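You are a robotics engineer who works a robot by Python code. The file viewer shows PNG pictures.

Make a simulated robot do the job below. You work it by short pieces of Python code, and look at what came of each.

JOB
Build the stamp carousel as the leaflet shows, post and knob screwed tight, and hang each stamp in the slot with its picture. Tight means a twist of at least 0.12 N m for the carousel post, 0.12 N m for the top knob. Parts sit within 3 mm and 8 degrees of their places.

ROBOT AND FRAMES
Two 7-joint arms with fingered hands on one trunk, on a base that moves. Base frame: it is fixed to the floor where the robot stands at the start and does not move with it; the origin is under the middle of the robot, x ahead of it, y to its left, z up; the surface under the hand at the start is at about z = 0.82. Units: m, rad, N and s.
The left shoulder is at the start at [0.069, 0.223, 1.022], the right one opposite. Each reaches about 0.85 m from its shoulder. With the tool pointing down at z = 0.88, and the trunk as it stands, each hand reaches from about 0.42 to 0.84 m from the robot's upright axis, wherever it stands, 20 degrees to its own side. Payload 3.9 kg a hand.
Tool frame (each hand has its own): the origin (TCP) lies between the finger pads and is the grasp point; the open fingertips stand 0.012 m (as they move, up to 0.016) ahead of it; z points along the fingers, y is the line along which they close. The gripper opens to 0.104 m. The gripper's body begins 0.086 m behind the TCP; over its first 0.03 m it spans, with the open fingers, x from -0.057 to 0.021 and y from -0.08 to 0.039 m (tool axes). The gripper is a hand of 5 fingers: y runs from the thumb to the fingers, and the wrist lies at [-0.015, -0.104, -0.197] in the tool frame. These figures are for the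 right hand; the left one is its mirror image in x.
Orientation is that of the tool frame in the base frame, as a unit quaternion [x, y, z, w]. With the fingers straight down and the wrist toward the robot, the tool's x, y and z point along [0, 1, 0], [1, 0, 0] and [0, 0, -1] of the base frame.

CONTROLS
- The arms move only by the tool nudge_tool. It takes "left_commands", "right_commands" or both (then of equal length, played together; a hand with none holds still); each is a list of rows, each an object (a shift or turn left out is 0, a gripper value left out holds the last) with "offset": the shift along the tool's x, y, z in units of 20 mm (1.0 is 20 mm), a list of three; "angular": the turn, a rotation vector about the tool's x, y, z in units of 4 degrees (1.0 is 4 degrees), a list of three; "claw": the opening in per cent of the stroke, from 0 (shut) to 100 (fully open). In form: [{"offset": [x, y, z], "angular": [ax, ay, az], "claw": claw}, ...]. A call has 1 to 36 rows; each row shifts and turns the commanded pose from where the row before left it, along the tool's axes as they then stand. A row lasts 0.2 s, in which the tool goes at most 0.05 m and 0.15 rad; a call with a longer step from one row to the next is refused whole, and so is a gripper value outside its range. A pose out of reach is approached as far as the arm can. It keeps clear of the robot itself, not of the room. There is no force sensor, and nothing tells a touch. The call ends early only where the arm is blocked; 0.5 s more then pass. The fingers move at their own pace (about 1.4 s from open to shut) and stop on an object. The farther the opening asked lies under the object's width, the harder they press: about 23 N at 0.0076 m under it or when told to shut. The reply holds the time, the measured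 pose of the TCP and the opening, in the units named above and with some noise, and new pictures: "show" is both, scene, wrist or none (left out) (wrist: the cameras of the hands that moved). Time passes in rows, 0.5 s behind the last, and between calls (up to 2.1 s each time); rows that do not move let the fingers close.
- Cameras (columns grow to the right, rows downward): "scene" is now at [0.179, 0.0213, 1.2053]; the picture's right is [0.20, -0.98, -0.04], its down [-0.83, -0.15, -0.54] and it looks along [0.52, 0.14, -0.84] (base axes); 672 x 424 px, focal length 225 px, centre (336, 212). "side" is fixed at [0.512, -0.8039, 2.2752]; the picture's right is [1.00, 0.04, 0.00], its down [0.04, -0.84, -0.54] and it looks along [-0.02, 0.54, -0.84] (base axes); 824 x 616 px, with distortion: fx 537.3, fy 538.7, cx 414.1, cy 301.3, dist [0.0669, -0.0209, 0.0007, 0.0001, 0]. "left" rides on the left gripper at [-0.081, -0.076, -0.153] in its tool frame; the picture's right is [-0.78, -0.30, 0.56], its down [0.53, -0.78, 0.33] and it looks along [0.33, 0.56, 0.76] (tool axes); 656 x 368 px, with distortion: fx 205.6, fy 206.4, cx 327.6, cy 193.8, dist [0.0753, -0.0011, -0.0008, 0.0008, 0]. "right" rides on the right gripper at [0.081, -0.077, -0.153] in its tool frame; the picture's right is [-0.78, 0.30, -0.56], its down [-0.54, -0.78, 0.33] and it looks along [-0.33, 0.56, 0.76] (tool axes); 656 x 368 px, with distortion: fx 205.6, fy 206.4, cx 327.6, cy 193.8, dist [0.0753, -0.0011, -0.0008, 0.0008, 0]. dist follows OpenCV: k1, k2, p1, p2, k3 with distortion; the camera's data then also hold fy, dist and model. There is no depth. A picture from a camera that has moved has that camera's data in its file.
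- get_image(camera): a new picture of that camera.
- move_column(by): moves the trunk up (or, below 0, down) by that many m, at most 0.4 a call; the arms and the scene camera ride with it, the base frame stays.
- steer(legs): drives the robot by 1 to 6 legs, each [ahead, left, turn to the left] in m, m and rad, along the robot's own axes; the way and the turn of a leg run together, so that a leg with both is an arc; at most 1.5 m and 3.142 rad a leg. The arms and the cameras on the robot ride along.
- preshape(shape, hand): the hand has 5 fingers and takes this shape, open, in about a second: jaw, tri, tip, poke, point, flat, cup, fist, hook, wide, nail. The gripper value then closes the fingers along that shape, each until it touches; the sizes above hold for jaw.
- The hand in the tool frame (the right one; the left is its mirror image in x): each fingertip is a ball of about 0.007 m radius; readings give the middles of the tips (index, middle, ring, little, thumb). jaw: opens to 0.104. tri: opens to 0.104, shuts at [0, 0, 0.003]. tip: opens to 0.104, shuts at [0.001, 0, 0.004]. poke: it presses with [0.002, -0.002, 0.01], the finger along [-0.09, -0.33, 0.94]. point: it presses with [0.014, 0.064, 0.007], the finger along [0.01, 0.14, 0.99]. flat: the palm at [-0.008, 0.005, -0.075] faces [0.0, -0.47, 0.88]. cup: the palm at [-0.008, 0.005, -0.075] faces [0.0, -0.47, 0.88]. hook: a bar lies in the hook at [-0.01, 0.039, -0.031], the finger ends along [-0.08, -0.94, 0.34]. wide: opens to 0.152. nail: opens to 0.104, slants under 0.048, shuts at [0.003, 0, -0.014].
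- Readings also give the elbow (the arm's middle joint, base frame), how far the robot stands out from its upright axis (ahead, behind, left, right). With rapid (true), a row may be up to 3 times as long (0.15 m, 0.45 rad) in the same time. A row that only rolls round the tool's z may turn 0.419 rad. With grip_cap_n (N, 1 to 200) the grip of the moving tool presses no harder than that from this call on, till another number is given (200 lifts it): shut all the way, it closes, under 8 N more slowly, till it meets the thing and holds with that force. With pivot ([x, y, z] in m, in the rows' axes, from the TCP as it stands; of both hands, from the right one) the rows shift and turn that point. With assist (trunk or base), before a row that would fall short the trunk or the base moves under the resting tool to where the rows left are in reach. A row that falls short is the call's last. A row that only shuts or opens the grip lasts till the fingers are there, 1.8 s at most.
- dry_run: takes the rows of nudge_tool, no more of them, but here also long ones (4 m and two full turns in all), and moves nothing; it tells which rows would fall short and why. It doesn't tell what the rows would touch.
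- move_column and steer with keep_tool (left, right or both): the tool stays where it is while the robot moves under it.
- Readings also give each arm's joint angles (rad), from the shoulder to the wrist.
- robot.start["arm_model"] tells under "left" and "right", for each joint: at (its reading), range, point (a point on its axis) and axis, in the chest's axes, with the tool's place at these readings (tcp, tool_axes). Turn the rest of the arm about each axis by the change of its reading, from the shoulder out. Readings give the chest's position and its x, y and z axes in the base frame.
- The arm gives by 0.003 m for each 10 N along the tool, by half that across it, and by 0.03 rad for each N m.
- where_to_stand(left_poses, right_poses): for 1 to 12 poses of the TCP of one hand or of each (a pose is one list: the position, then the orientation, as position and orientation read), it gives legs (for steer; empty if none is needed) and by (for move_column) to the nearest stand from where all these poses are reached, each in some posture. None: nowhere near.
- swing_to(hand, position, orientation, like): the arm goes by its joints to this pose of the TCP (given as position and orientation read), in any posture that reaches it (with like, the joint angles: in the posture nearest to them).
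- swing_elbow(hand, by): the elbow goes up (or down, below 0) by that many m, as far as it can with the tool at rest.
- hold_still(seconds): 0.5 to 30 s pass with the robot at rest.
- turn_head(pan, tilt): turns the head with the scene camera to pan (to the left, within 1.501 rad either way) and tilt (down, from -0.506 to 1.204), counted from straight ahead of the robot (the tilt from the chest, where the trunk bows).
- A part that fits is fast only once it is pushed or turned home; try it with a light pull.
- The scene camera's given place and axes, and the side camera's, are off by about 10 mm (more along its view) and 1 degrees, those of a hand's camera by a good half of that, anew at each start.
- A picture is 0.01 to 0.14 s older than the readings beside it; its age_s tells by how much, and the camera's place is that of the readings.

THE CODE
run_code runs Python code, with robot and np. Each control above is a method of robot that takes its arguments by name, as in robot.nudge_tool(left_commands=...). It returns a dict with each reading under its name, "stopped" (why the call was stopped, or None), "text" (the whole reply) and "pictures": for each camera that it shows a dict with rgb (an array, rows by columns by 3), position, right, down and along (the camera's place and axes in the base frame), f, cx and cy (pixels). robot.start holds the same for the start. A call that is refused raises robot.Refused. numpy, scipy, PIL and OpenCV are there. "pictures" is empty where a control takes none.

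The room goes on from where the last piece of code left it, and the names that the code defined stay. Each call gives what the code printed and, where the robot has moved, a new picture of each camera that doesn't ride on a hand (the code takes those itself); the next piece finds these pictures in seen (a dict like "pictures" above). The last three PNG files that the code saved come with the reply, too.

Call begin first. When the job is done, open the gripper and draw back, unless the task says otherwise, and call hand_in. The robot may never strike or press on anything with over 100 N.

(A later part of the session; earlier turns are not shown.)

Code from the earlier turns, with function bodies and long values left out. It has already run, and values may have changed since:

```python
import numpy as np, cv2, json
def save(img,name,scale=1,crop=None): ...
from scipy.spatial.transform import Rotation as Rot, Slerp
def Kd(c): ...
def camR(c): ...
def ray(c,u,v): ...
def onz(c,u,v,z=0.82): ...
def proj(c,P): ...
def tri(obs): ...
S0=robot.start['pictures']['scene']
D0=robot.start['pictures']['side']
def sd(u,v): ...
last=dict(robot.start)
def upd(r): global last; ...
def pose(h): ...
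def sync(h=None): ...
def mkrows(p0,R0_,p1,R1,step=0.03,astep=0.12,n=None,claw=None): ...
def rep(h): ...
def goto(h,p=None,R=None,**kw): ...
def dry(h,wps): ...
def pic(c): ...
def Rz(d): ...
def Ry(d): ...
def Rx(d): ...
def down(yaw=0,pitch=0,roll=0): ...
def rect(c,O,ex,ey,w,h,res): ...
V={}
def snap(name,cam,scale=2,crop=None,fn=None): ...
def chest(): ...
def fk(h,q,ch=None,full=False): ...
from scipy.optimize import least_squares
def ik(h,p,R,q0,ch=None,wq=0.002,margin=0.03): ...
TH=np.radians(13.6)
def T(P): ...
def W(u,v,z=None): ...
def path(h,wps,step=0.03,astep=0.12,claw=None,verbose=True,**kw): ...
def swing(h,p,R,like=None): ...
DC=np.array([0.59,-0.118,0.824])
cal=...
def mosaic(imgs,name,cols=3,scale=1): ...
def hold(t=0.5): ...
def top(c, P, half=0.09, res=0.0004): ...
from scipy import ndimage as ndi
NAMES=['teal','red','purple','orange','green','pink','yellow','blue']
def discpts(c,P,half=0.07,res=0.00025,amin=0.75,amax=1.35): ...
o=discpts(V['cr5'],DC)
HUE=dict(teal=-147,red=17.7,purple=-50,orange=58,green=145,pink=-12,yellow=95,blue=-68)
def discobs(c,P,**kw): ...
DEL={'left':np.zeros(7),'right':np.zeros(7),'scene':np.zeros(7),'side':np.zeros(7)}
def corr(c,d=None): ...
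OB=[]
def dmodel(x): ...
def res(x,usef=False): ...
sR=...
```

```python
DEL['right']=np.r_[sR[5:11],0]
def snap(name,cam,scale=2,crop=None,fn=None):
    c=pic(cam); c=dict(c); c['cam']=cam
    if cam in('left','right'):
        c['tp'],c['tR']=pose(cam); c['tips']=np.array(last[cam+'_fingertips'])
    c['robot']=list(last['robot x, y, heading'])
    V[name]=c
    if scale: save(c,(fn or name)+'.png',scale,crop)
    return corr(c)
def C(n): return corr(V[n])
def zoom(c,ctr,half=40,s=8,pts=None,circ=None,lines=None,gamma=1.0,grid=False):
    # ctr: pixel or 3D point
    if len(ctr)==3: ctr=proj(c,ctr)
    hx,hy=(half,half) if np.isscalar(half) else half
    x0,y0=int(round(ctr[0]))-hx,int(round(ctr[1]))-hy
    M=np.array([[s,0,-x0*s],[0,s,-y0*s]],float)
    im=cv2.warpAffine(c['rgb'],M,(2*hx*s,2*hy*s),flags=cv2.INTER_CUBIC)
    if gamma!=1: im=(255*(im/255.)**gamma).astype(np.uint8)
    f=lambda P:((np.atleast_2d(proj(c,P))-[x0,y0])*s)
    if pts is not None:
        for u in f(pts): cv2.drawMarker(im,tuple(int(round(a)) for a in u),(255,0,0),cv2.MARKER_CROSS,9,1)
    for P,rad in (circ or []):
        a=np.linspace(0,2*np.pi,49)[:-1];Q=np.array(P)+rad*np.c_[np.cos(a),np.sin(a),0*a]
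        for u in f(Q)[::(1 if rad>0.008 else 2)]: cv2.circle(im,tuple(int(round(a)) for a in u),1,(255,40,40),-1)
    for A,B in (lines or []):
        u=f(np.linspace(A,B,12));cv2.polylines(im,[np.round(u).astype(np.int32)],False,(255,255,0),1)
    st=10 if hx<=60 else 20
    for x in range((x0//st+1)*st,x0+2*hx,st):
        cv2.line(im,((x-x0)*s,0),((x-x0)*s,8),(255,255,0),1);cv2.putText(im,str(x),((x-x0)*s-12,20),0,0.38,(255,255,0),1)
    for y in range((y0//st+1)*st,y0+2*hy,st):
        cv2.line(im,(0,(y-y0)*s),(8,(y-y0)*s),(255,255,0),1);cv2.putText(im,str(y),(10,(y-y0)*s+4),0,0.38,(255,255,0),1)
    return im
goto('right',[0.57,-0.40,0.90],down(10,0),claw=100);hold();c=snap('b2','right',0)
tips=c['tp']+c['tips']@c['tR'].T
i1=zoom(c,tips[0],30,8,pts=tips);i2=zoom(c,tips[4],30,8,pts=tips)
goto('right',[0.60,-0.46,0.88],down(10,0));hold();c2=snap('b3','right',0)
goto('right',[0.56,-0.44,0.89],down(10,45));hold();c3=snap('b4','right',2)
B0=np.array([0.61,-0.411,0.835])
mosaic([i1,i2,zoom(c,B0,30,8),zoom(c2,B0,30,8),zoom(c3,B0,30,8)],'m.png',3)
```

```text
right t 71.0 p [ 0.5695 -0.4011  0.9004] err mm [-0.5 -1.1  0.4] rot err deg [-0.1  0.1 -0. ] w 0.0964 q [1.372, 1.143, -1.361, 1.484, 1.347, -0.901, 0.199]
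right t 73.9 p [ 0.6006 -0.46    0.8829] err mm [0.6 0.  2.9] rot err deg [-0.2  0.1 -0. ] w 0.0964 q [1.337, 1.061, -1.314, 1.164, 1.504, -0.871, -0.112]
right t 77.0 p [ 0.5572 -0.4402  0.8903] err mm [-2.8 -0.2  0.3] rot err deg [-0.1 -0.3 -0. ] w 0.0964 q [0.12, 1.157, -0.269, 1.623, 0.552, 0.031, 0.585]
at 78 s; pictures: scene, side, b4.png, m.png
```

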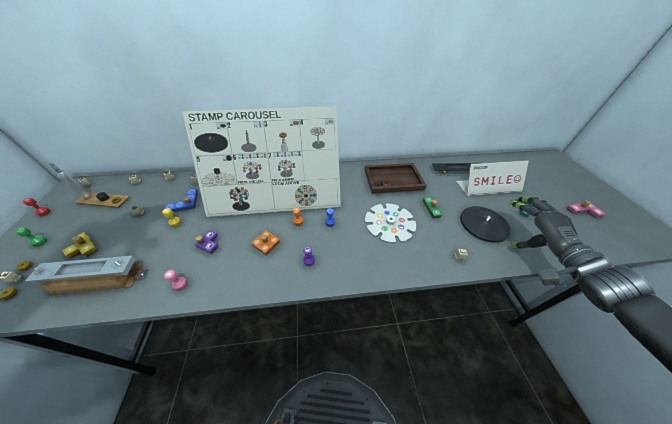

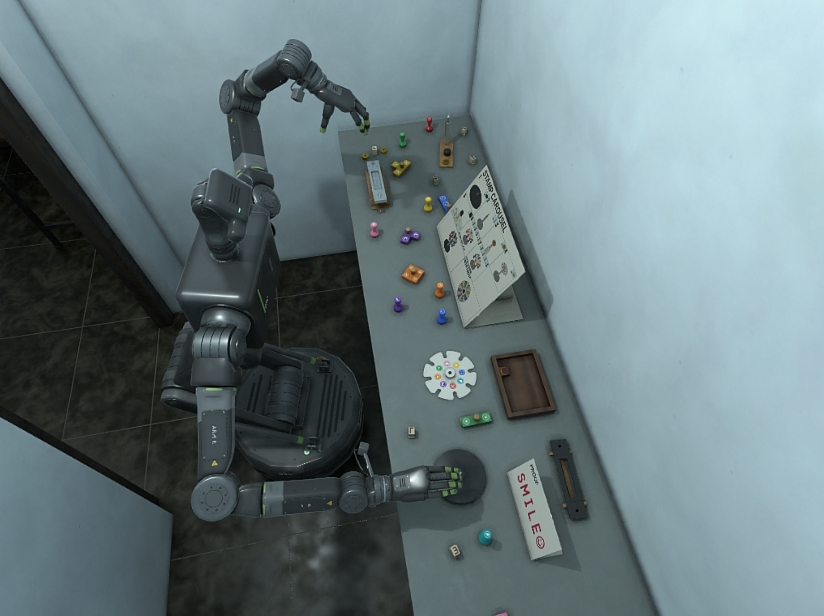

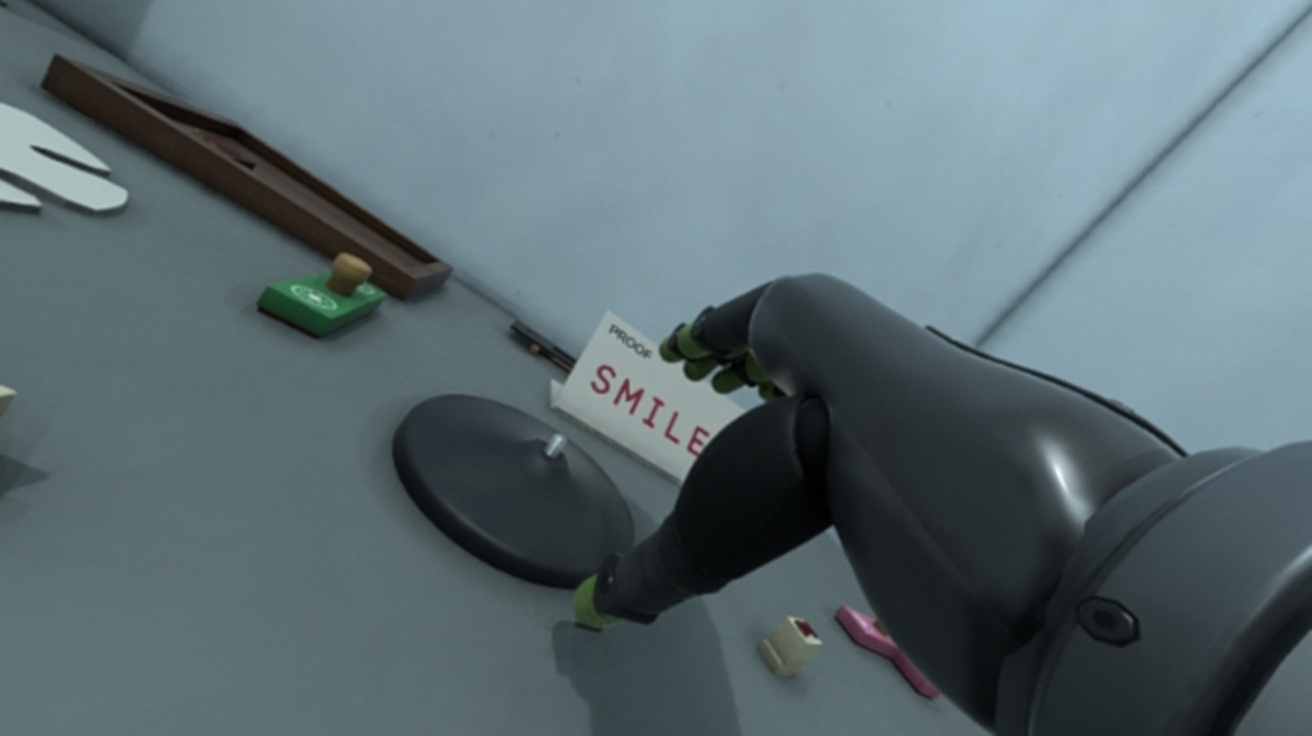

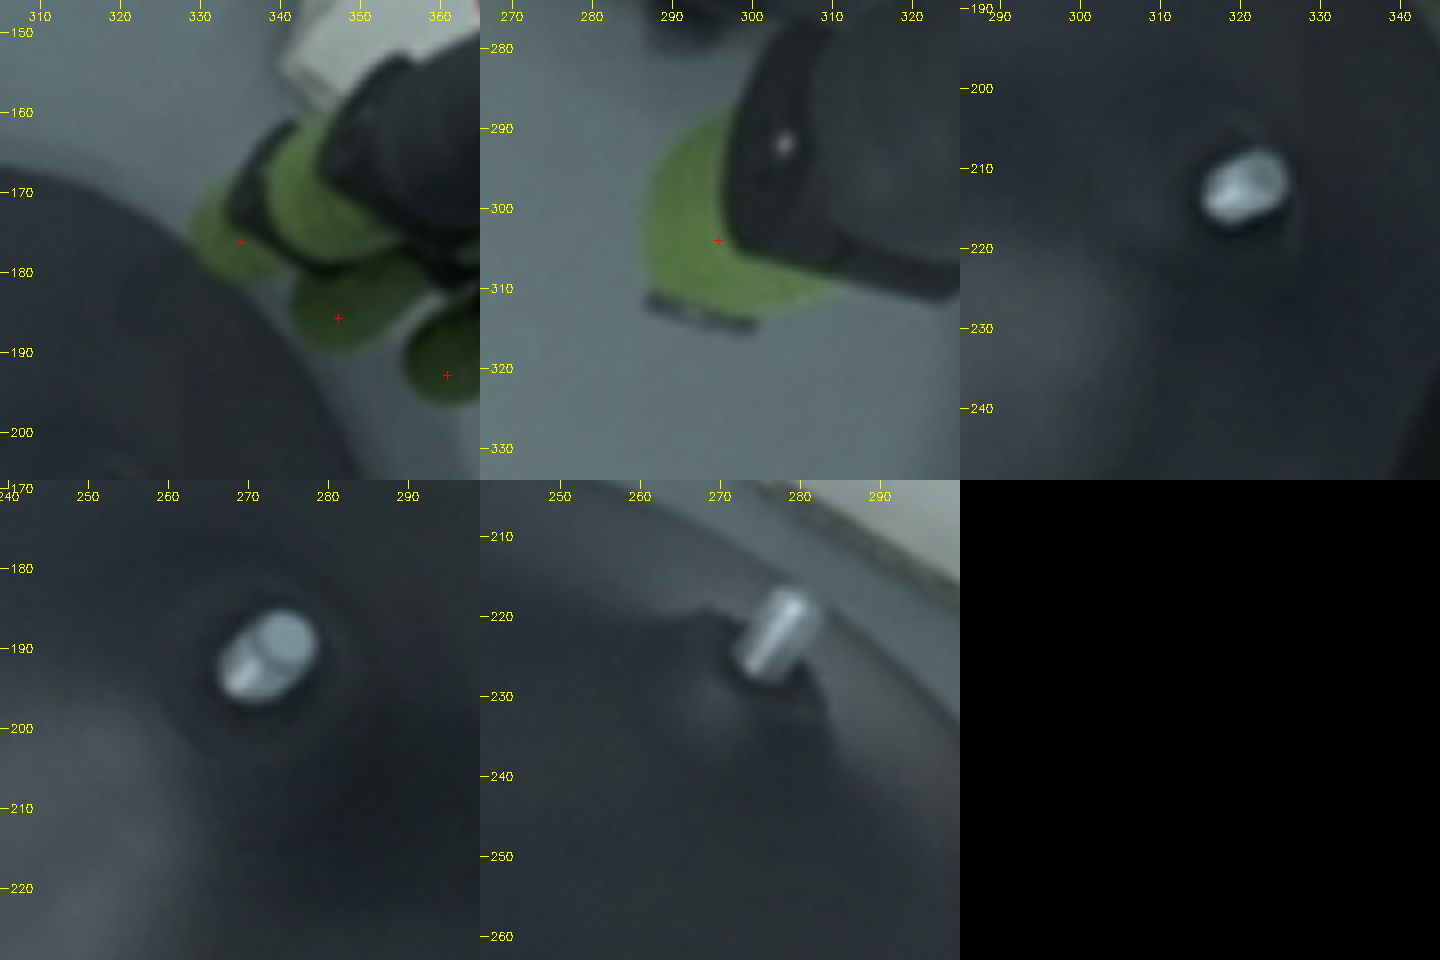

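```python
ST,e=tri([(C('b2'),323.2,211),(C('b3'),274.8,188.8),(C('b4'),279.7,218.3)]);print('stud top',ST,e,T(ST))
SB,e=tri([(C('b2'),318.8,213.3),(C('b3'),270.3,192.7),(C('b4'),275.2,225.5)]);print('stud bot',SB,e)
mosaic([zoom(C(n),SB,90,3,circ=[([ST[0],ST[1],0.82],0.075),([ST[0],ST[1],0.828],0.075),(ST,0.004),(SB,0.011)],gamma=0.7) for n in('b2','b3','b4')],'m.png',3)
path('right',[([0.52,-0.40,1.0],down(10,20)),([0.40,-0.30,1.10],down(20,15))])
print(last['stands out'],last['right_elbow'])
```

```text
stud top [ 0.6126 -0.4083  0.8545] [0.0009, 0.0012, 0.001] [ 0.4994 -0.5409  0.8545]
stud bot [ 0.612  -0.4086  0.845 ] [0.0013, 0.0017, 0.0017]
right t 83.7 p [ 0.3968 -0.2999  1.1001] err mm [-3.2  0.1  0.1] rot err deg [ 0.  -0.2 -0. ] w 0.0964 q [0.86, 1.576, -0.349, 2.292, 1.506, -1.072, 0.459]
[0.47, 0.387, 0.596, 0.618] [0.0434, -0.5513, 1.1586]
at 84 s; pictures: scene, side, m.png
```

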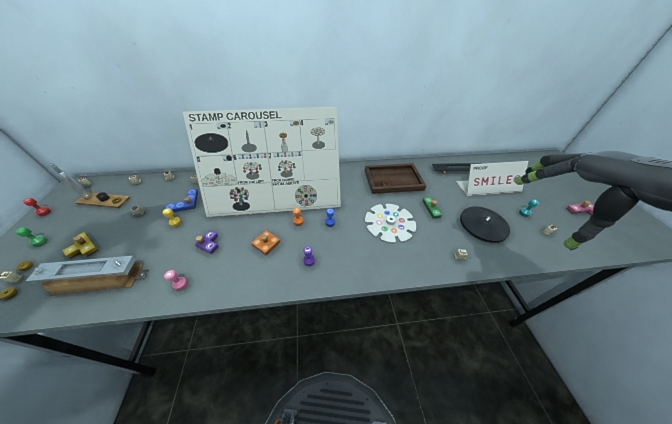

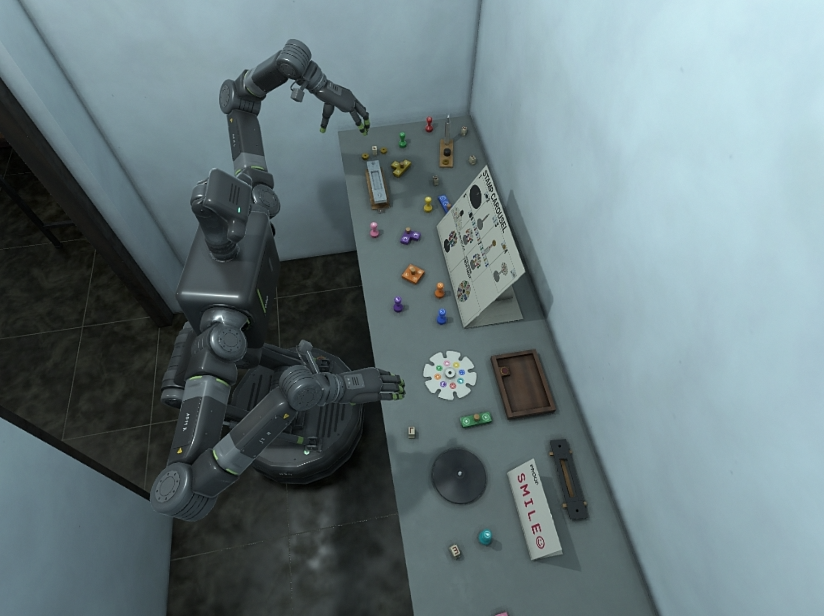

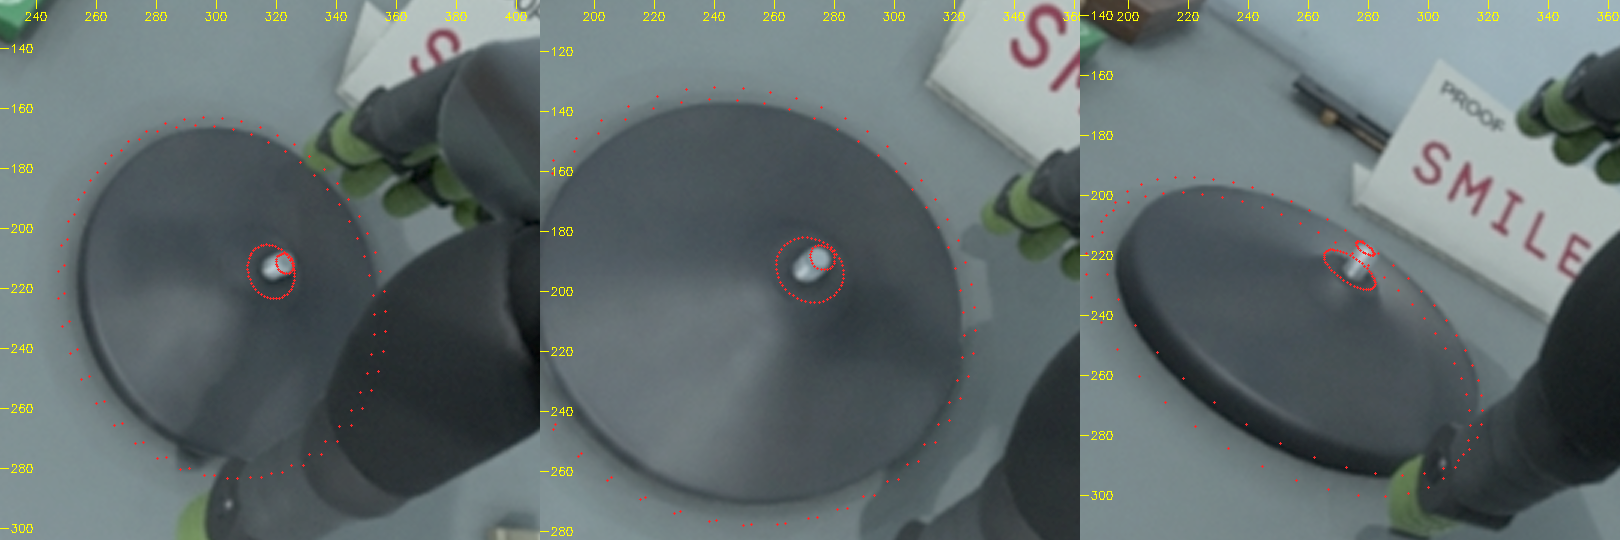

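```python
h2=V['h2']
print('table right end',T(onz(h2,541/2,240/2)),T(onz(h2,280/2,152/2)),'floor wall',T(onz(h2,560/2,455/2,0)),T(onz(h2,625/2,466/2,0)),'leg',T(onz(h2,519/2,467/2,0)))
h1=V['h1'];print('left end',T(onz(h1,452/2,368/2)),T(onz(h1,648/2,258/2)),'leg',T(onz(h1,602/2,583/2,0)))
goto('left',[0.40,0.30,1.10],down(-20,15))
print(last['stands out'],last['left_elbow'])
r=upd(robot.swing_elbow(hand='left',by=-0.12));rep('left');print(last['stands out'],last['left_elbow'])
r=upd(robot.swing_elbow(hand='right',by=-0.12));rep('right');print(last['stands out'],last['right_elbow'])
```

```text
table right end [ 0.3242 -1.0401  0.82  ] [ 0.9229 -1.1978  0.82  ] floor wall [ 0.2922 -1.1922  0.    ] [ 0.0604 -1.1911  0.    ] leg [ 0.4112 -1.1097  0.    ]
left end [0.3533 0.914  0.82  ] [0.893 0.909 0.82 ] leg [0.3982 0.8642 0.    ]
left t 88.3 p [0.3994 0.2974 1.0998] err mm [-0.6 -2.6 -0.2] rot err deg [ 0.2 -0.1  0.2] w 0.1037 q [0.789, 1.539, -0.258, 2.295, 1.482, -1.112, 0.469]
[0.472, 0.387, 0.619, 0.618] [0.0523, 0.5506, 1.15]
left t 89.9 p [0.4004 0.2979 1.1011] err mm [ 0.4 -2.1  1.1] rot err deg [ 0.2 -0.1  0.2] w 0.1037 q [0.667, 1.052, 0.131, 2.295, 1.307, -1.623, 0.375]
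[0.473, 0.386, 0.589, 0.619] [0.1348, 0.5126, 1.0291]
right t 90.5 p [ 0.398  -0.3004  1.0993] err mm [-2.  -0.4 -0.7] rot err deg [ 0.  -0.2 -0. ] w 0.0964 q [0.888, 1.58, -0.384, 2.293, 1.504, -1.066, 0.459]
[0.472, 0.386, 0.589, 0.618] [0.0442, -0.5528, 1.1606]
at 91 s; pictures: scene, side
```

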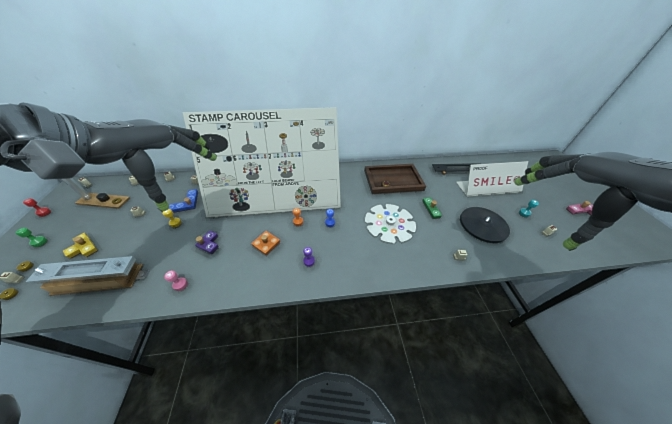

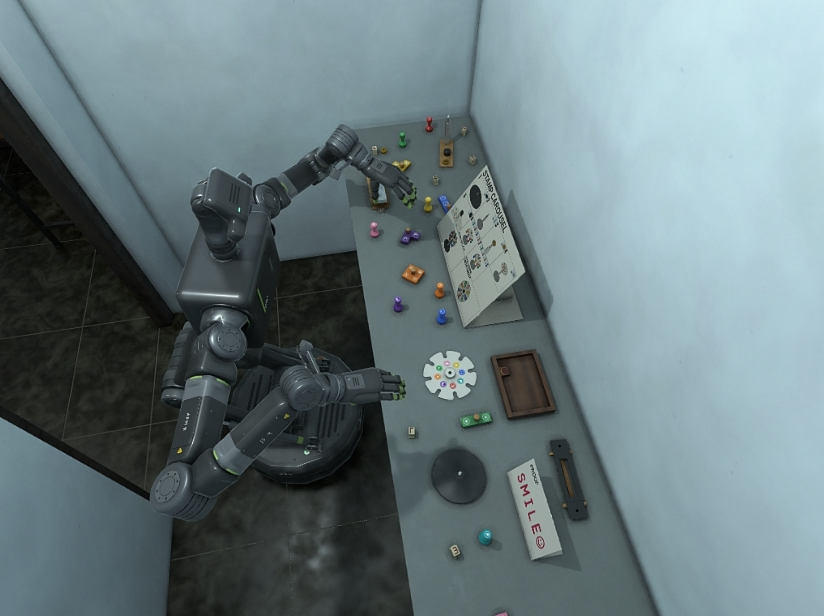

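```python
def extra(r=None):
    t=(r or last)['text'].split('\n')
    keys=('time_s','left_','right_','trunk travel','robot x','stands out','chest','head pan')
    return [l for l in t if not l.startswith(keys)]
print(extra())
r=upd(robot.swing_elbow(hand='right',by=-0.12));rep('right');print(last['stands out'],last['right_elbow'],extra())
```

```text
['right hand out of reach, approached as far as the arm can: row 1']
right t 93.1 p [ 0.398  -0.3003  1.0994] err mm [-2.  -0.3 -0.6] rot err deg [ 0.  -0.2 -0. ] w 0.0964 q [0.888, 1.58, -0.384, 2.293, 1.504, -1.066, 0.459]
[0.472, 0.386, 0.589, 0.618] [0.0442, -0.5528, 1.1606] ['right hand out of reach, approached as far as the arm can: row 1']
at 93 s; pictures: scene, side
```

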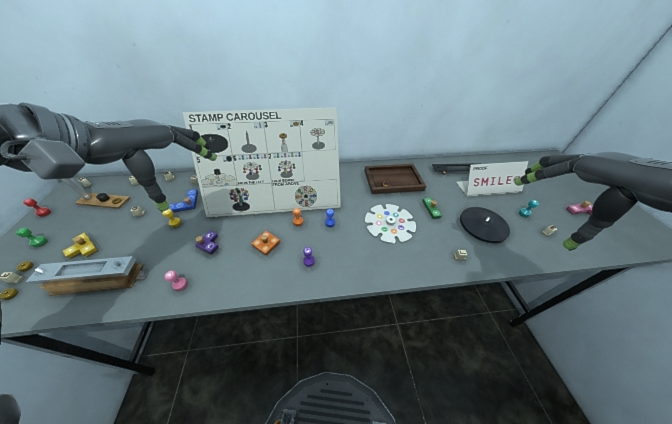

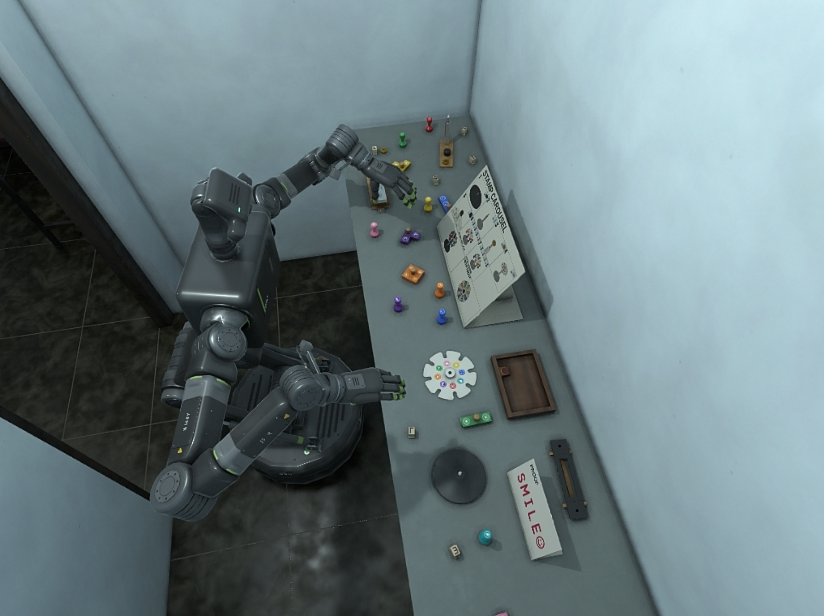

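```python
swing('right',[0.40,-0.30,1.10],down(20,15),last['left_joint angles']);print(last['stands out'],last['right_elbow'])
def rpose(): return np.array(last['robot x, y, heading'])
def drive(u,v,hd=0,**kw):
    x,y,a=rpose();tgt=W(u,v);da=TH+np.radians(hd)-a
    d=tgt-[x,y]
    # straight way in the heading that the robot has; turn as own leg
    legs=[]
    if abs(da)>0.004 and kw.pop('turn_first',True):
        legs.append([0,0,float(da)]);a=a+da;da=0
    legs.append([float(np.cos(a)*d[0]+np.sin(a)*d[1]),float(-np.sin(a)*d[0]+np.cos(a)*d[1]),0])
    if abs(da)>0.004: legs.append([0,0,float(da)])
    kw.pop('turn_first',None)
    r=upd(robot.steer(legs=legs,**kw));sync()
    print('robot',rpose(),T(rpose()[:2]),'hd',np.degrees(rpose()[2]-TH).round(2),r['stopped'],extra(r),last['stands out'])
    return r
drive(0.0,-0.45,0)
upd(robot.turn_head(pan=0,tilt=0.9))
```

```text
right t 96.4 p [ 0.4005 -0.2989  1.0996] err mm [ 0.5  1.1 -0.4] rot err deg [ 0.  -0.2 -0. ] w 0.0964 q [0.904, 1.546, -0.368, 2.283, 1.501, -1.107, 0.457]
[0.474, 0.388, 0.59, 0.619] [0.0513, -0.5508, 1.1481]
robot [ 0.1089 -0.4324  0.241 ] [ 0.0042 -0.4459] hd 0.21 None [] [0.474, 0.388, 0.59, 0.619]
at 102 s; pictures: scene, side
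```

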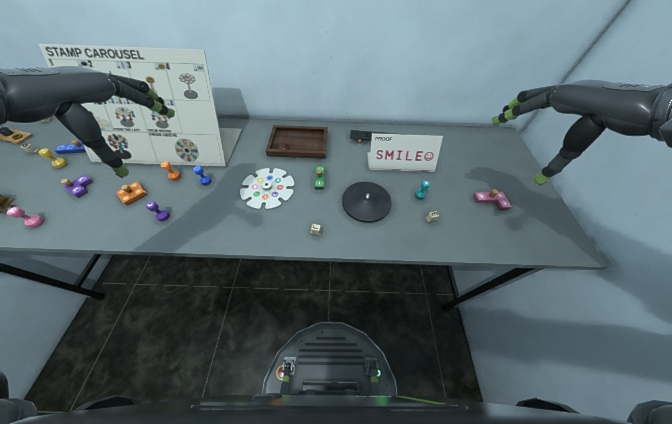

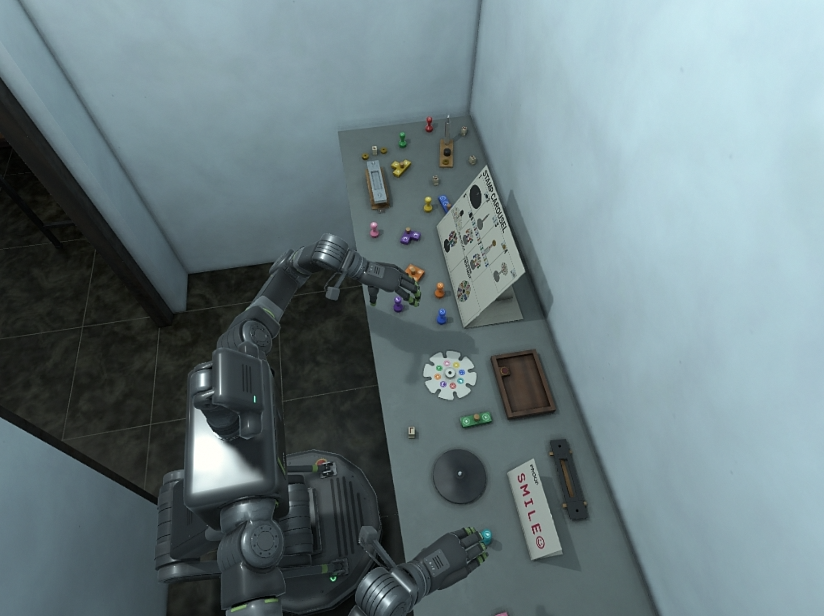

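```python
YT=np.degrees(TH)
def dn(yaw=0,pitch=0,roll=0): return down(YT+yaw,pitch,roll)
call=[(W(0.50,-0.20,0.95),dn(0,0)),(W(0.53,-0.215,0.88),dn(0,0)),(W(0.53,-0.26,0.92),dn(-55,0)),(W(0.50,-0.24,0.92),dn(35,0)),(W(0.47,-0.22,0.89),dn(0,25)),(W(0.49,-0.24,0.89),dn(-10,48)),(W(0.47,-0.27,0.90),dn(-10,10)),(W(0.53,-0.21,0.93),dn(0,-15)),(W(0.50,-0.23,0.91),dn(-10,0,-28)),(W(0.52,-0.20,0.92),dn(0,0,20))]
r=dry('left',call)
```

```text
every row is in reach
left fingertips at the last pose, as now bent (base frame): [[0.61, -0.062, 0.915], [0.607, -0.046, 0.92], [0.605, -0.031, 0.93], [0.6, -0.025, 0.953], [0.495, -0.084, 0.918]]
at 104 s; pictures: scene, side
```

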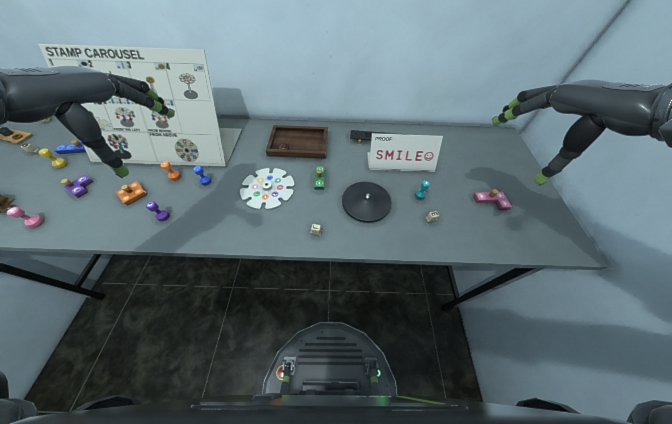

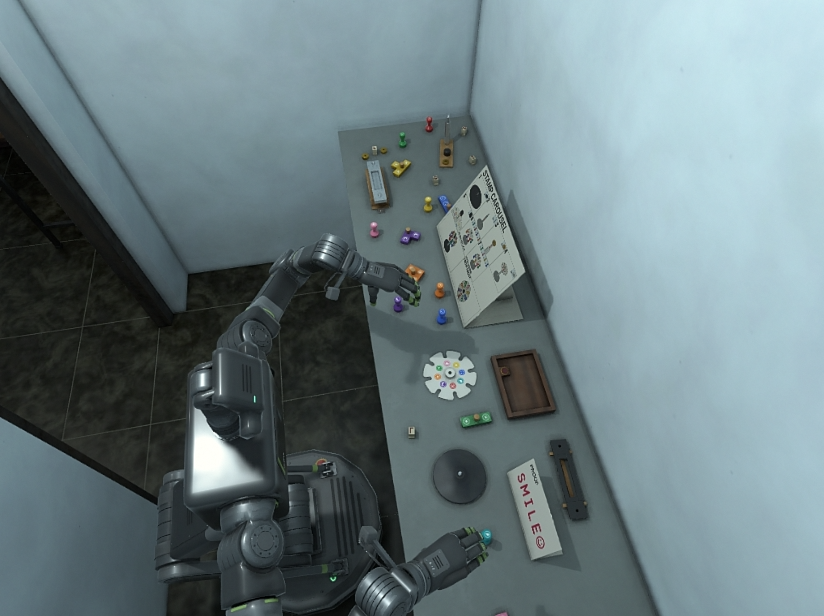

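```python
DC=sR[:3].copy()
for i,(p,R) in enumerate(call):
    goto('left',p,R,claw=100,step=0.025,astep=0.1,verbose=False);hold();snap(f'cl{i}','left',0)
rep('left')
mosaic([top(V[f'cl{i}'],DC,0.09,0.0005) for i in range(10)],'m.png',5)
OBL=[]
for i in range(10):
    d=discobs(V[f'cl{i}'],DC);print(i,list(d))
    for n,uv in d.items(): OBL.append((f'cl{i}',n,uv))
```

```text
left t 138.3 p [ 0.5529 -0.0715  0.9197] err mm [ 0.5  0.6 -0.3] rot err deg [-0.   0.2  0.1] w 0.1037 q [1.155, 0.782, -1.08, 1.946, 0.585, -1.689, 0.787]
0 ['blue', 'yellow', 'red', 'pink', 'purple', 'green', 'orange']
1 ['blue', 'teal', 'yellow', 'red', 'pink', 'purple', 'green', 'orange']
2 ['blue', 'teal', 'yellow', 'red', 'pink', 'purple', 'green', 'orange']
3 ['blue', 'yellow', 'red', 'pink', 'purple', 'green', 'orange']
4 ['blue', 'teal', 'yellow', 'red', 'pink', 'purple', 'green', 'orange']
5 ['yellow', 'red', 'pink', 'purple', 'green', 'orange']
6 ['blue', 'yellow', 'red', 'pink', 'purple', 'green', 'orange']
7 ['blue', 'teal', 'yellow', 'red', 'pink', 'purple', 'green', 'orange']
8 ['blue', 'teal', 'yellow', 'red', 'purple', 'green', 'orange']
9 ['blue', 'yellow', 'red', 'pink', 'purple', 'green', 'orange']
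at 139 s; pictures: scene, side, m.png
```

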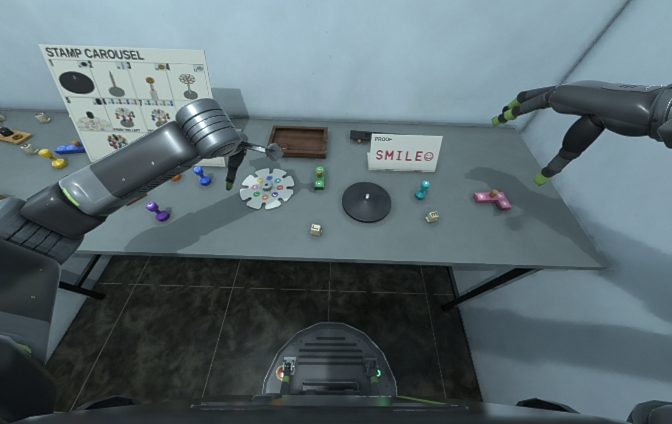

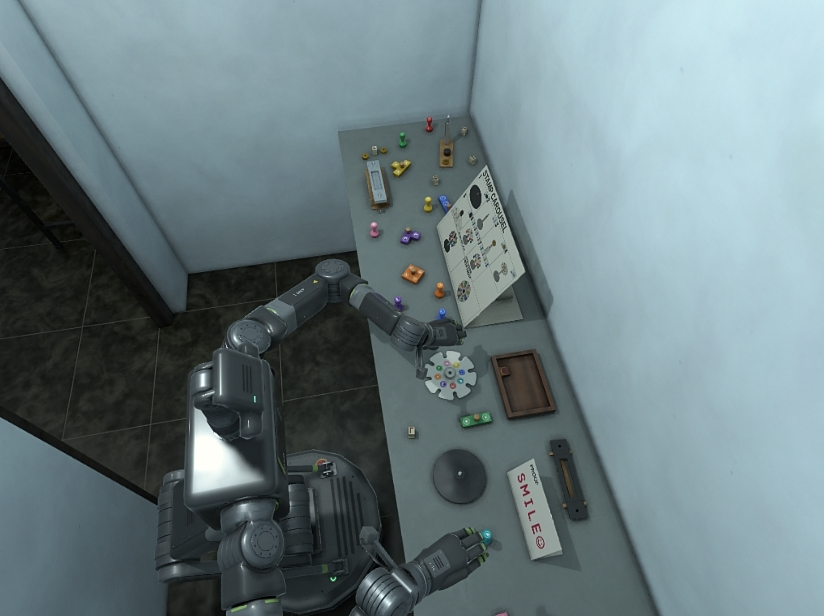

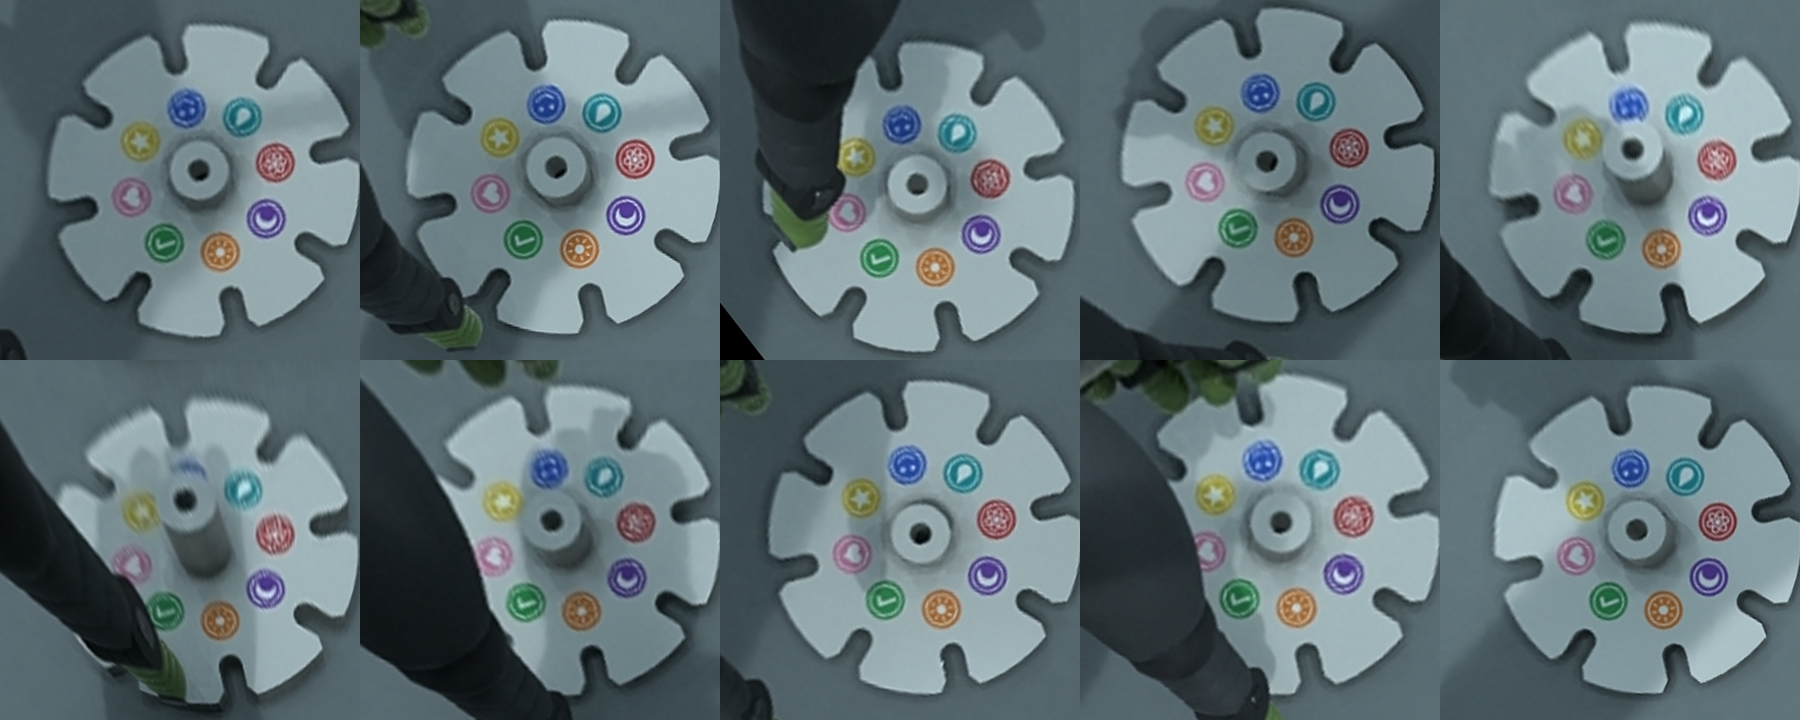

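```python
bad={('cl2','yellow'),('cl2','pink'),('cl4','blue'),('cl5','yellow'),('cl5','pink'),('cl5','green'),('cl6','pink')}
OBL=[o for o in OBL if (o[0],o[1]) not in bad]
def fitcam(OBx,x0=None,usef=False,show=True):
    keys=sorted(set(o[0] for o in OBx))
    def res(x):
        d=np.r_[x[5:11],x[11] if usef else 0];M=dmodel(x);cs={k:corr(V[k],d) for k in keys}
        return np.r_[np.concatenate([proj(cs[k],M[n])-uv for k,n,uv in OBx]),x[11]*1]
    s=least_squares(res,np.r_[sR[:5],np.zeros(7)],x_scale=0.01)
    if show:
        print(s.x,np.std(s.fun));print(np.sqrt(np.diag(np.linalg.inv(s.jac.T@s.jac)))*np.std(s.fun))
        for k in keys: print(k,np.mean([s.fun[2*j:2*j+2] for j,o in enumerate(OBx) if o[0]==k],0),np.mean([o[2] for o in OBx if o[0]==k],0).round())
    return s.x
sL=fitcam(OBL);fitcam(OBL,usef=True);print(sR)
DEL['left']=np.r_[sL[5:11],0]
c=C('cl9');tips=c['tp']+c['tips']@c['tR'].T
mosaic([zoom(c,tips[0],30,8,pts=tips),zoom(c,tips[4],30,8,pts=tips)]+[zoom(C(n),ST,30,8,circ=[(ST,0.004),(SB,0.004)]) for n in ('cl0','cl3','cl4','cl6')],'m.png',3)
```

```text
[ 0.5845 -0.1186  0.823   0.0369 -0.5433 -0.0037  0.0088  0.0058  0.0046 -0.0139 -0.0128  0.    ] 0.38139995613504796
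[0.0002 0.0002 0.0002 0.0001 0.0022 0.0006 0.0007 0.0004 0.0022 0.0022 0.0019 0.3814]
cl0 [ 0.2803 -0.7428] [407. 205.]
cl1 [-0.1053 -0.1239] [393. 213.]
cl2 [-0.1756  0.184 ] [375. 240.]
cl3 [-0.0516  0.0951] [390. 216.]
cl4 [-0.1486  0.7405] [389. 206.]
cl5 [ 0.0114 -1.1835] [403. 251.]
cl6 [-0.074   0.1605] [344. 219.]
cl7 [-0.3268 -0.2313] [397. 202.]
cl8 [0.1518 0.2308] [348. 220.]
cl9 [0.4231 0.3614] [432. 191.]
[ 0.5845 -0.1186  0.8231  0.0369 -0.5434 -0.0036  0.0088  0.0064  0.0049 -0.0147 -0.0126 -0.0032] 0.38106592599837685
[0.0002 0.0002 0.0003 0.0001 0.0023 0.0007 0.0007 0.0013 0.0022 0.0027 0.002  0.0066]
cl0 [ 0.2657 -0.7416] [407. 205.]
cl1 [-0.1094 -0.1215] [393. 213.]
cl2 [-0.1781  0.1869] [375. 240.]
cl3 [-0.0515  0.0921] [390. 216.]
cl4 [-0.1605  0.738 ] [389. 206.]
cl5 [ 0.01  -1.176] [403. 251.]
cl6 [-0.0592  0.159 ] [344. 219.]
cl7 [-0.3376 -0.2251] [397. 202.]
cl8 [0.1709 0.227 ] [348. 220.]
cl9 [0.433  0.3568] [432. 191.]
[ 0.5852 -0.1179  0.8255  0.0366 -0.5288  0.0041  0.0079  0.0096  0.0102 -0.0005 -0.0132  0.    ]
at 139 s; pictures: m.png
```

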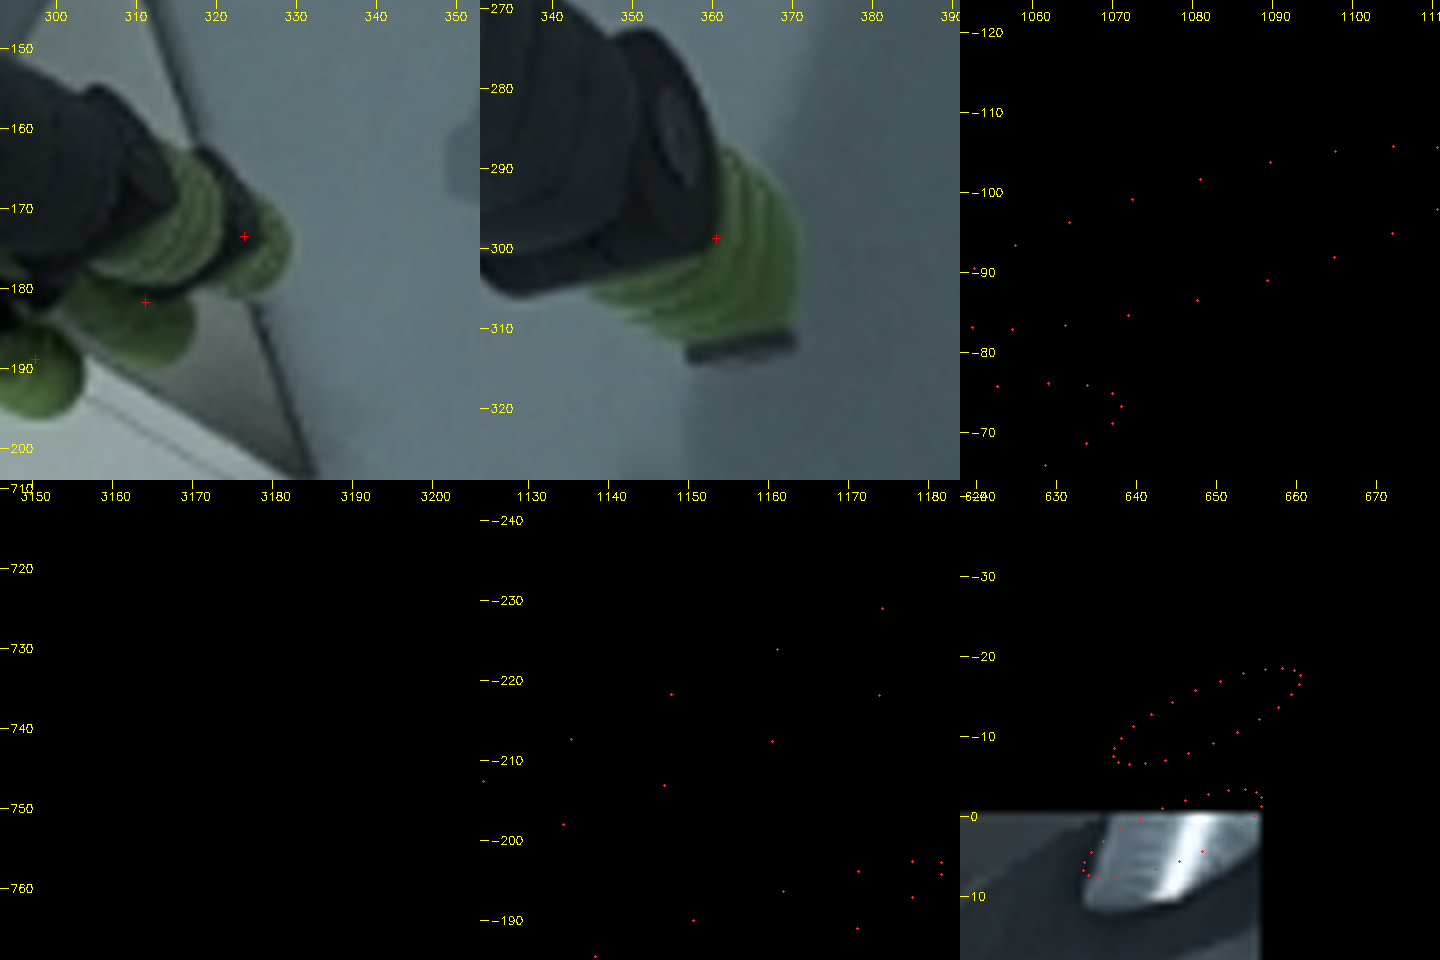

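```python
TIPOB=[('b2',0,(335,175.3)),('b2',1,(347.4,183.8)),('b2',2,(361.4,190.3)),('cl9',0,(323.3,175.3)),('cl9',1,(311.3,183.8)),('cl9',2,(297.5,190.2))]
STOB=[('b2',(323.2,211),(318.8,213.3)),('b3',(274.8,188.8),(270.3,192.7)),('b4',(279.7,218.3),(275.2,225.5))]
keys=sorted(set(o[0] for o in OB+OBL))+['b2','b3','b4']
def nuis(c,n):
    o=dict(c);dR=Rot.from_rotvec(n[3:]).as_matrix();piv=c['tp']+c['tR']@np.array([0,-0.1,-0.2])
    o['position']=dR@(c['position']-piv)+piv+n[:3]
    for k in('right','down','along'): o[k]=dR@c[k]
    return o
def res(x):
    dl=np.r_[x[0:6],0];dr=np.r_[x[6:12],0];D={'left':dl,'right':dr}
    M={'right':dmodel(x[12:17]),'left':dmodel(x[12:17]+np.r_[x[17:19],0,0,x[19]])}
    st=x[20:23];sb=np.r_[x[20:22],x[23]];N=x[24:].reshape(-1,6)
    cs={k:nuis(corr(V[k],D[V[k]['cam']]),N[i]) for i,k in enumerate(keys)}
    r=[(proj(cs[k],M[V[k]['cam']][n])-uv)/0.15 for k,n,uv in OB+OBL]
    r+=[(proj(corr(V[k],D[V[k]['cam']]),V[k]['tp']+V[k]['tR']@V[k]['tips'][i])-uv)/0.7 for k,i,uv in TIPOB]
    for k,a,b in STOB: r+=[(proj(cs[k],st)-a)/0.4,(proj(cs[k],sb)-b)/0.6]
    r+=[(N/np.r_[[0.0005]*3,[0.002]*3]).ravel(),x[17:19]/0.002,x[19:20]/0.003]
    return np.concatenate(r)
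x0=np.r_[DEL['left'][:6],DEL['right'][:6],sR[:5],0,0,0,ST,SB[2],np.zeros(6*len(keys))]
s=least_squares(res,x0,x_scale=0.001,max_nfev=12)
x=s.x;sd_=np.sqrt(np.diag(np.linalg.inv(s.jac.T@s.jac)))
print('L',x[:6],sd_[:6]);print('R',x[6:12],sd_[6:12]);print('disc',x[12:17],'shift',x[17:20],'stud',x[20:24],np.std(s.fun))
N=x[24:].reshape(-1,6);print((N*1000).round(1))
n=2*len(OB+OBL);print(np.std(s.fun[:n])*0.15,s.fun[n:n+12]*0.7)
```

```text
L [-0.0032  0.005   0.0068 -0.0052 -0.0167 -0.0087] [0.0006 0.0007 0.0009 0.003  0.0025 0.0027]
R [ 0.0029  0.0085  0.0099  0.0055  0.0036 -0.0038] [0.0007 0.0007 0.0009 0.0031 0.0027 0.0029]
disc [ 0.5849 -0.1185  0.8242  0.0367 -0.5403] shift [ 0.0004 -0.0003 -0.0002] stud [ 0.6113 -0.4089  0.854   0.844 ] 0.4726605373029432
[[ 0.4 -0.4  0.  -1.8 -2.  -0.9]
 [ 0.1  0.  -0.4  0.5  0.8  1.2]
 [ 0.   0.4  0.4  2.  -1.   0.5]
 [ 0.  -0.1 -0.3 -1.4 -0.1  0.5]
 [-0.4  0.2  0.   0.7  1.2 -0.2]
 [ 0.3 -0.1  0.4 -0.1 -1.5 -0.7]
 [-0.2  0.1  0.1  0.9 -0.4 -0.1]
 [ 0.1  0.  -0.1  0.1 -0.6 -0.4]
 [-0.1 -0.2 -0.1 -0.7  0.6 -0.3]
 [-0.3  0.  -0.1 -0.4  1.2  0.5]
 [-0.  -0.2 -0.1 -1.   0.8 -0.3]
 [ 0.1 -0.1 -0.2 -0.9 -0.  -0.2]
 [-0.   0.2  0.1  1.  -0.3  0.7]
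 [ 0.2 -0.1  0.2 -0.5 -1.1  0. ]
 [-0.1  0.1 -0.   0.5  0.3 -0.3]
 [-0.2 -0.1  0.3  0.4  0.5  0.2]
 [ 0.2 -0.  -0.  -0.1 -0.7 -0.8]
 [-0.1  0.2 -0.3  0.5  1.6  0.9]
 [-0.2  0.  -0.2 -0.   1.2  0. ]
 [ 0.2 -0.4  0.1 -1.2 -1.  -0.8]
 [ 0.   0.4  0.   0.7 -0.2  1.5]]
0.07478854487155279 [ 0.3349 -0.6415  0.1533  0.1821 -0.1855  0.7874  0.122  -0.1099 -0.2347 -0.4983 -0.2262  0.2794]
at 139 s; pictures: none, as the robot has not moved
```

```python
DEL['left']=np.r_[x[:6],0];DEL['right']=np.r_[x[6:12],0];DISC0=x[12:17].copy();ST=x[20:23].copy();SBZ=x[23]
DC=DISC0[:3].copy()
for n,a,b in [('postbase',(660,286),(352,128)),('posttop',(651,220),(355,47)),('knob',(678,288),(351,153)),('washer',(691,301),(347,186)),('red',(609,270),(298,57)),('green',(584,303),(218,103)),('yellow',(745,342),(294,297))]:
    P,e=tri([(h1,a[0]/2,a[1]/2),(D0,*sd(*b))]);print(n,P,T(P),e)
P,e=tri([(h1,692/2,450/2),(S0,146,212)]);print('pink',P,T(P),e)
print(last['chest position'],T(last['chest position']))
def chest_at(u,v,hd,dz=0):
    cp,cR=chest();x,y,a=rpose();Ra=Rz(np.degrees(a));Rb=Rz(YT+hd)
    return Rb@Ra.T@(cp-[x,y,0])+np.r_[W(u,v),dz],Rb@Ra.T@cR
def arm_report(h,q,ch):
    P,R,pts,axs=fk(h,q,ch,True)
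    return 'q %s elbow %s wrist %s'%(q.round(2),T(pts[3]).round(2),T(pts[5]).round(2))
for st in[(0.1,0.25,0),(0.1,0.22,15),(0.08,0.2,25),(0.12,0.3,10)]:
    ch=chest_at(*st)
    for tgt,yaw in[((0.71,0.72,0.93),15),((0.71,0.64,0.83),15),((0.72,0.82,0.87),25)]:
        q,e=ik('left',W(*tgt),dn(yaw),[1.2,0.6,-1.0,1.5,0.8,-1.3,0.7],ch);print(st,tgt,round(e,3),arm_report('left',q,ch))
```

```text
postbase [0.565  0.8708 0.837 ] [0.754  0.7135 0.837 ] [0.0109, 0.0109]
posttop [0.5622 0.8513 0.9744] [0.7466 0.6952 0.9744] [0.0081, 0.0081]
knob [0.5652 0.803  0.8531] [0.7382 0.6476 0.8531] [0.0084, 0.0084]
washer [0.5616 0.7569 0.8412] [0.7239 0.6036 0.8412] [0.0085, 0.0085]
red [0.492  0.9427 0.8835] [0.6999 0.8006 0.8835] [0.0076, 0.0076]
green [0.3922 0.8549 0.8796] [0.5822 0.7387 0.8796] [0.0074, 0.0074]
yellow [0.5026 0.5329 0.8723] [0.6138 0.3997 0.8723] [0.0057, 0.0057]
pink [0.3153 0.4024 0.886 ] [0.4011 0.3169 0.886 ] [0.0039, 0.0039]
[0.0976, -0.4397, 1.1476] [-0.0085 -0.4503  1.1476]
(0.1, 0.25, 0) (0.71, 0.72, 0.93) 0.0 q [ 1.18  0.97 -0.87  1.24  0.97 -1.18  0.42] elbow [0.31 0.73 1.07] wrist [0.61 0.71 1.13]
(0.1, 0.25, 0) (0.71, 0.64, 0.83) 0.0 q [ 1.01  0.88 -0.94  1.34  0.78 -1.07  0.69] elbow [0.31 0.71 1.03] wrist [0.61 0.63 1.03]
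(0.1, 0.25, 0) (0.72, 0.82, 0.87) 0.0 q [ 1.17  0.89 -0.86  0.81  0.97 -0.99  0.29] elbow [0.33 0.71 1.06] wrist [0.62 0.79 1.07]
(0.1, 0.22, 15) (0.71, 0.72, 0.93) 0.0 q [ 1.39  0.51 -0.96  0.75  0.98 -1.09  0.15] elbow [0.31 0.65 1.09] wrist [0.61 0.71 1.13]
(0.1, 0.22, 15) (0.71, 0.64, 0.83) 0.0 q [ 1.2   0.46 -1.02  0.93  0.82 -0.99  0.42] elbow [0.3  0.64 1.03] wrist [0.61 0.63 1.03]
(0.1, 0.22, 15) (0.72, 0.82, 0.87) 0.044 q [ 1.47  0.33 -1.33  0.06  1.46 -0.8  -0.14] elbow [0.35 0.6  1.1 ] wrist [0.6  0.77 1.05]
(0.08, 0.2, 25) (0.71, 0.72, 0.93) 0.049 q [ 1.57  0.05 -1.25  0.06  1.38 -0.9  -0.22] elbow [0.31 0.55 1.13] wrist [0.58 0.69 1.11]
(0.08, 0.2, 25) (0.71, 0.64, 0.83) 0.076 q [ 1.41  0.05 -1.43  0.28  1.33 -0.74  0.08] elbow [0.3  0.54 1.08] wrist [0.59 0.62 1.02]
(0.08, 0.2, 25) (0.72, 0.82, 0.87) 0.125 q [ 1.43  0.14 -1.41  0.06  1.51 -0.78 -0.13] elbow [0.29 0.57 1.08] wrist [0.54 0.73 1.03]
(0.12, 0.3, 10) (0.71, 0.72, 0.93) 0.0 q [ 1.25  0.71 -0.95  1.26  0.87 -1.24  0.51] elbow [0.31 0.76 1.06] wrist [0.61 0.71 1.13]
(0.12, 0.3, 10) (0.71, 0.64, 0.83) 0.0 q [ 1.1   0.6  -1.04  1.32  0.68 -1.15  0.74] elbow [0.32 0.73 1.01] wrist [0.61 0.63 1.03]
(0.12, 0.3, 10) (0.72, 0.82, 0.87) 0.0 q [ 1.22  0.68 -0.94  0.91  0.85 -1.05  0.43] elbow [0.32 0.75 1.05] wrist [0.62 0.79 1.07]
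at 139 s; pictures: none, as the robot has not moved
```

```python
def RW(x,y,z):
    a,b,t=rpose();return np.array([a+np.cos(t)*x-np.sin(t)*y,b+np.sin(t)*x+np.cos(t)*y,z])
def rdn(yaw=0,pitch=0,roll=0): return down(np.degrees(rpose()[2])+yaw,pitch,roll)
path('left',[(W(0.47,-0.21,1.02),dn(0,5)),(RW(0.45,0.22,1.08),rdn(0,10))])
print(last['stands out'],T(last['left_elbow']))
drive(0.0,0.22,0)
drive(0.12,0.24,0)
r=upd(robot.turn_head(pan=0.6,tilt=0.7));save(r['pictures']['scene'],'h.png',2)
```

```text
left t 143.3 p [ 0.4945 -0.1078  1.0801] err mm [1.1 3.6 0.1] rot err deg [-0.1  0.2 -0. ] w 0.1037 q [1.311, 0.946, -0.75, 2.246, 0.995, -1.749, 0.979]
[0.525, 0.387, 0.557, 0.619] [0.2232 0.0313 1.095 ]
robot [-0.0529  0.2057  0.247 ] [-0.003   0.2124] hd 0.55 None [] [0.525, 0.387, 0.555, 0.62]
robot [0.0626 0.2643 0.232 ] [0.123  0.2422] hd -0.31 None [] [0.526, 0.387, 0.557, 0.619]
at 151 s; pictures: scene, side, h.png
```

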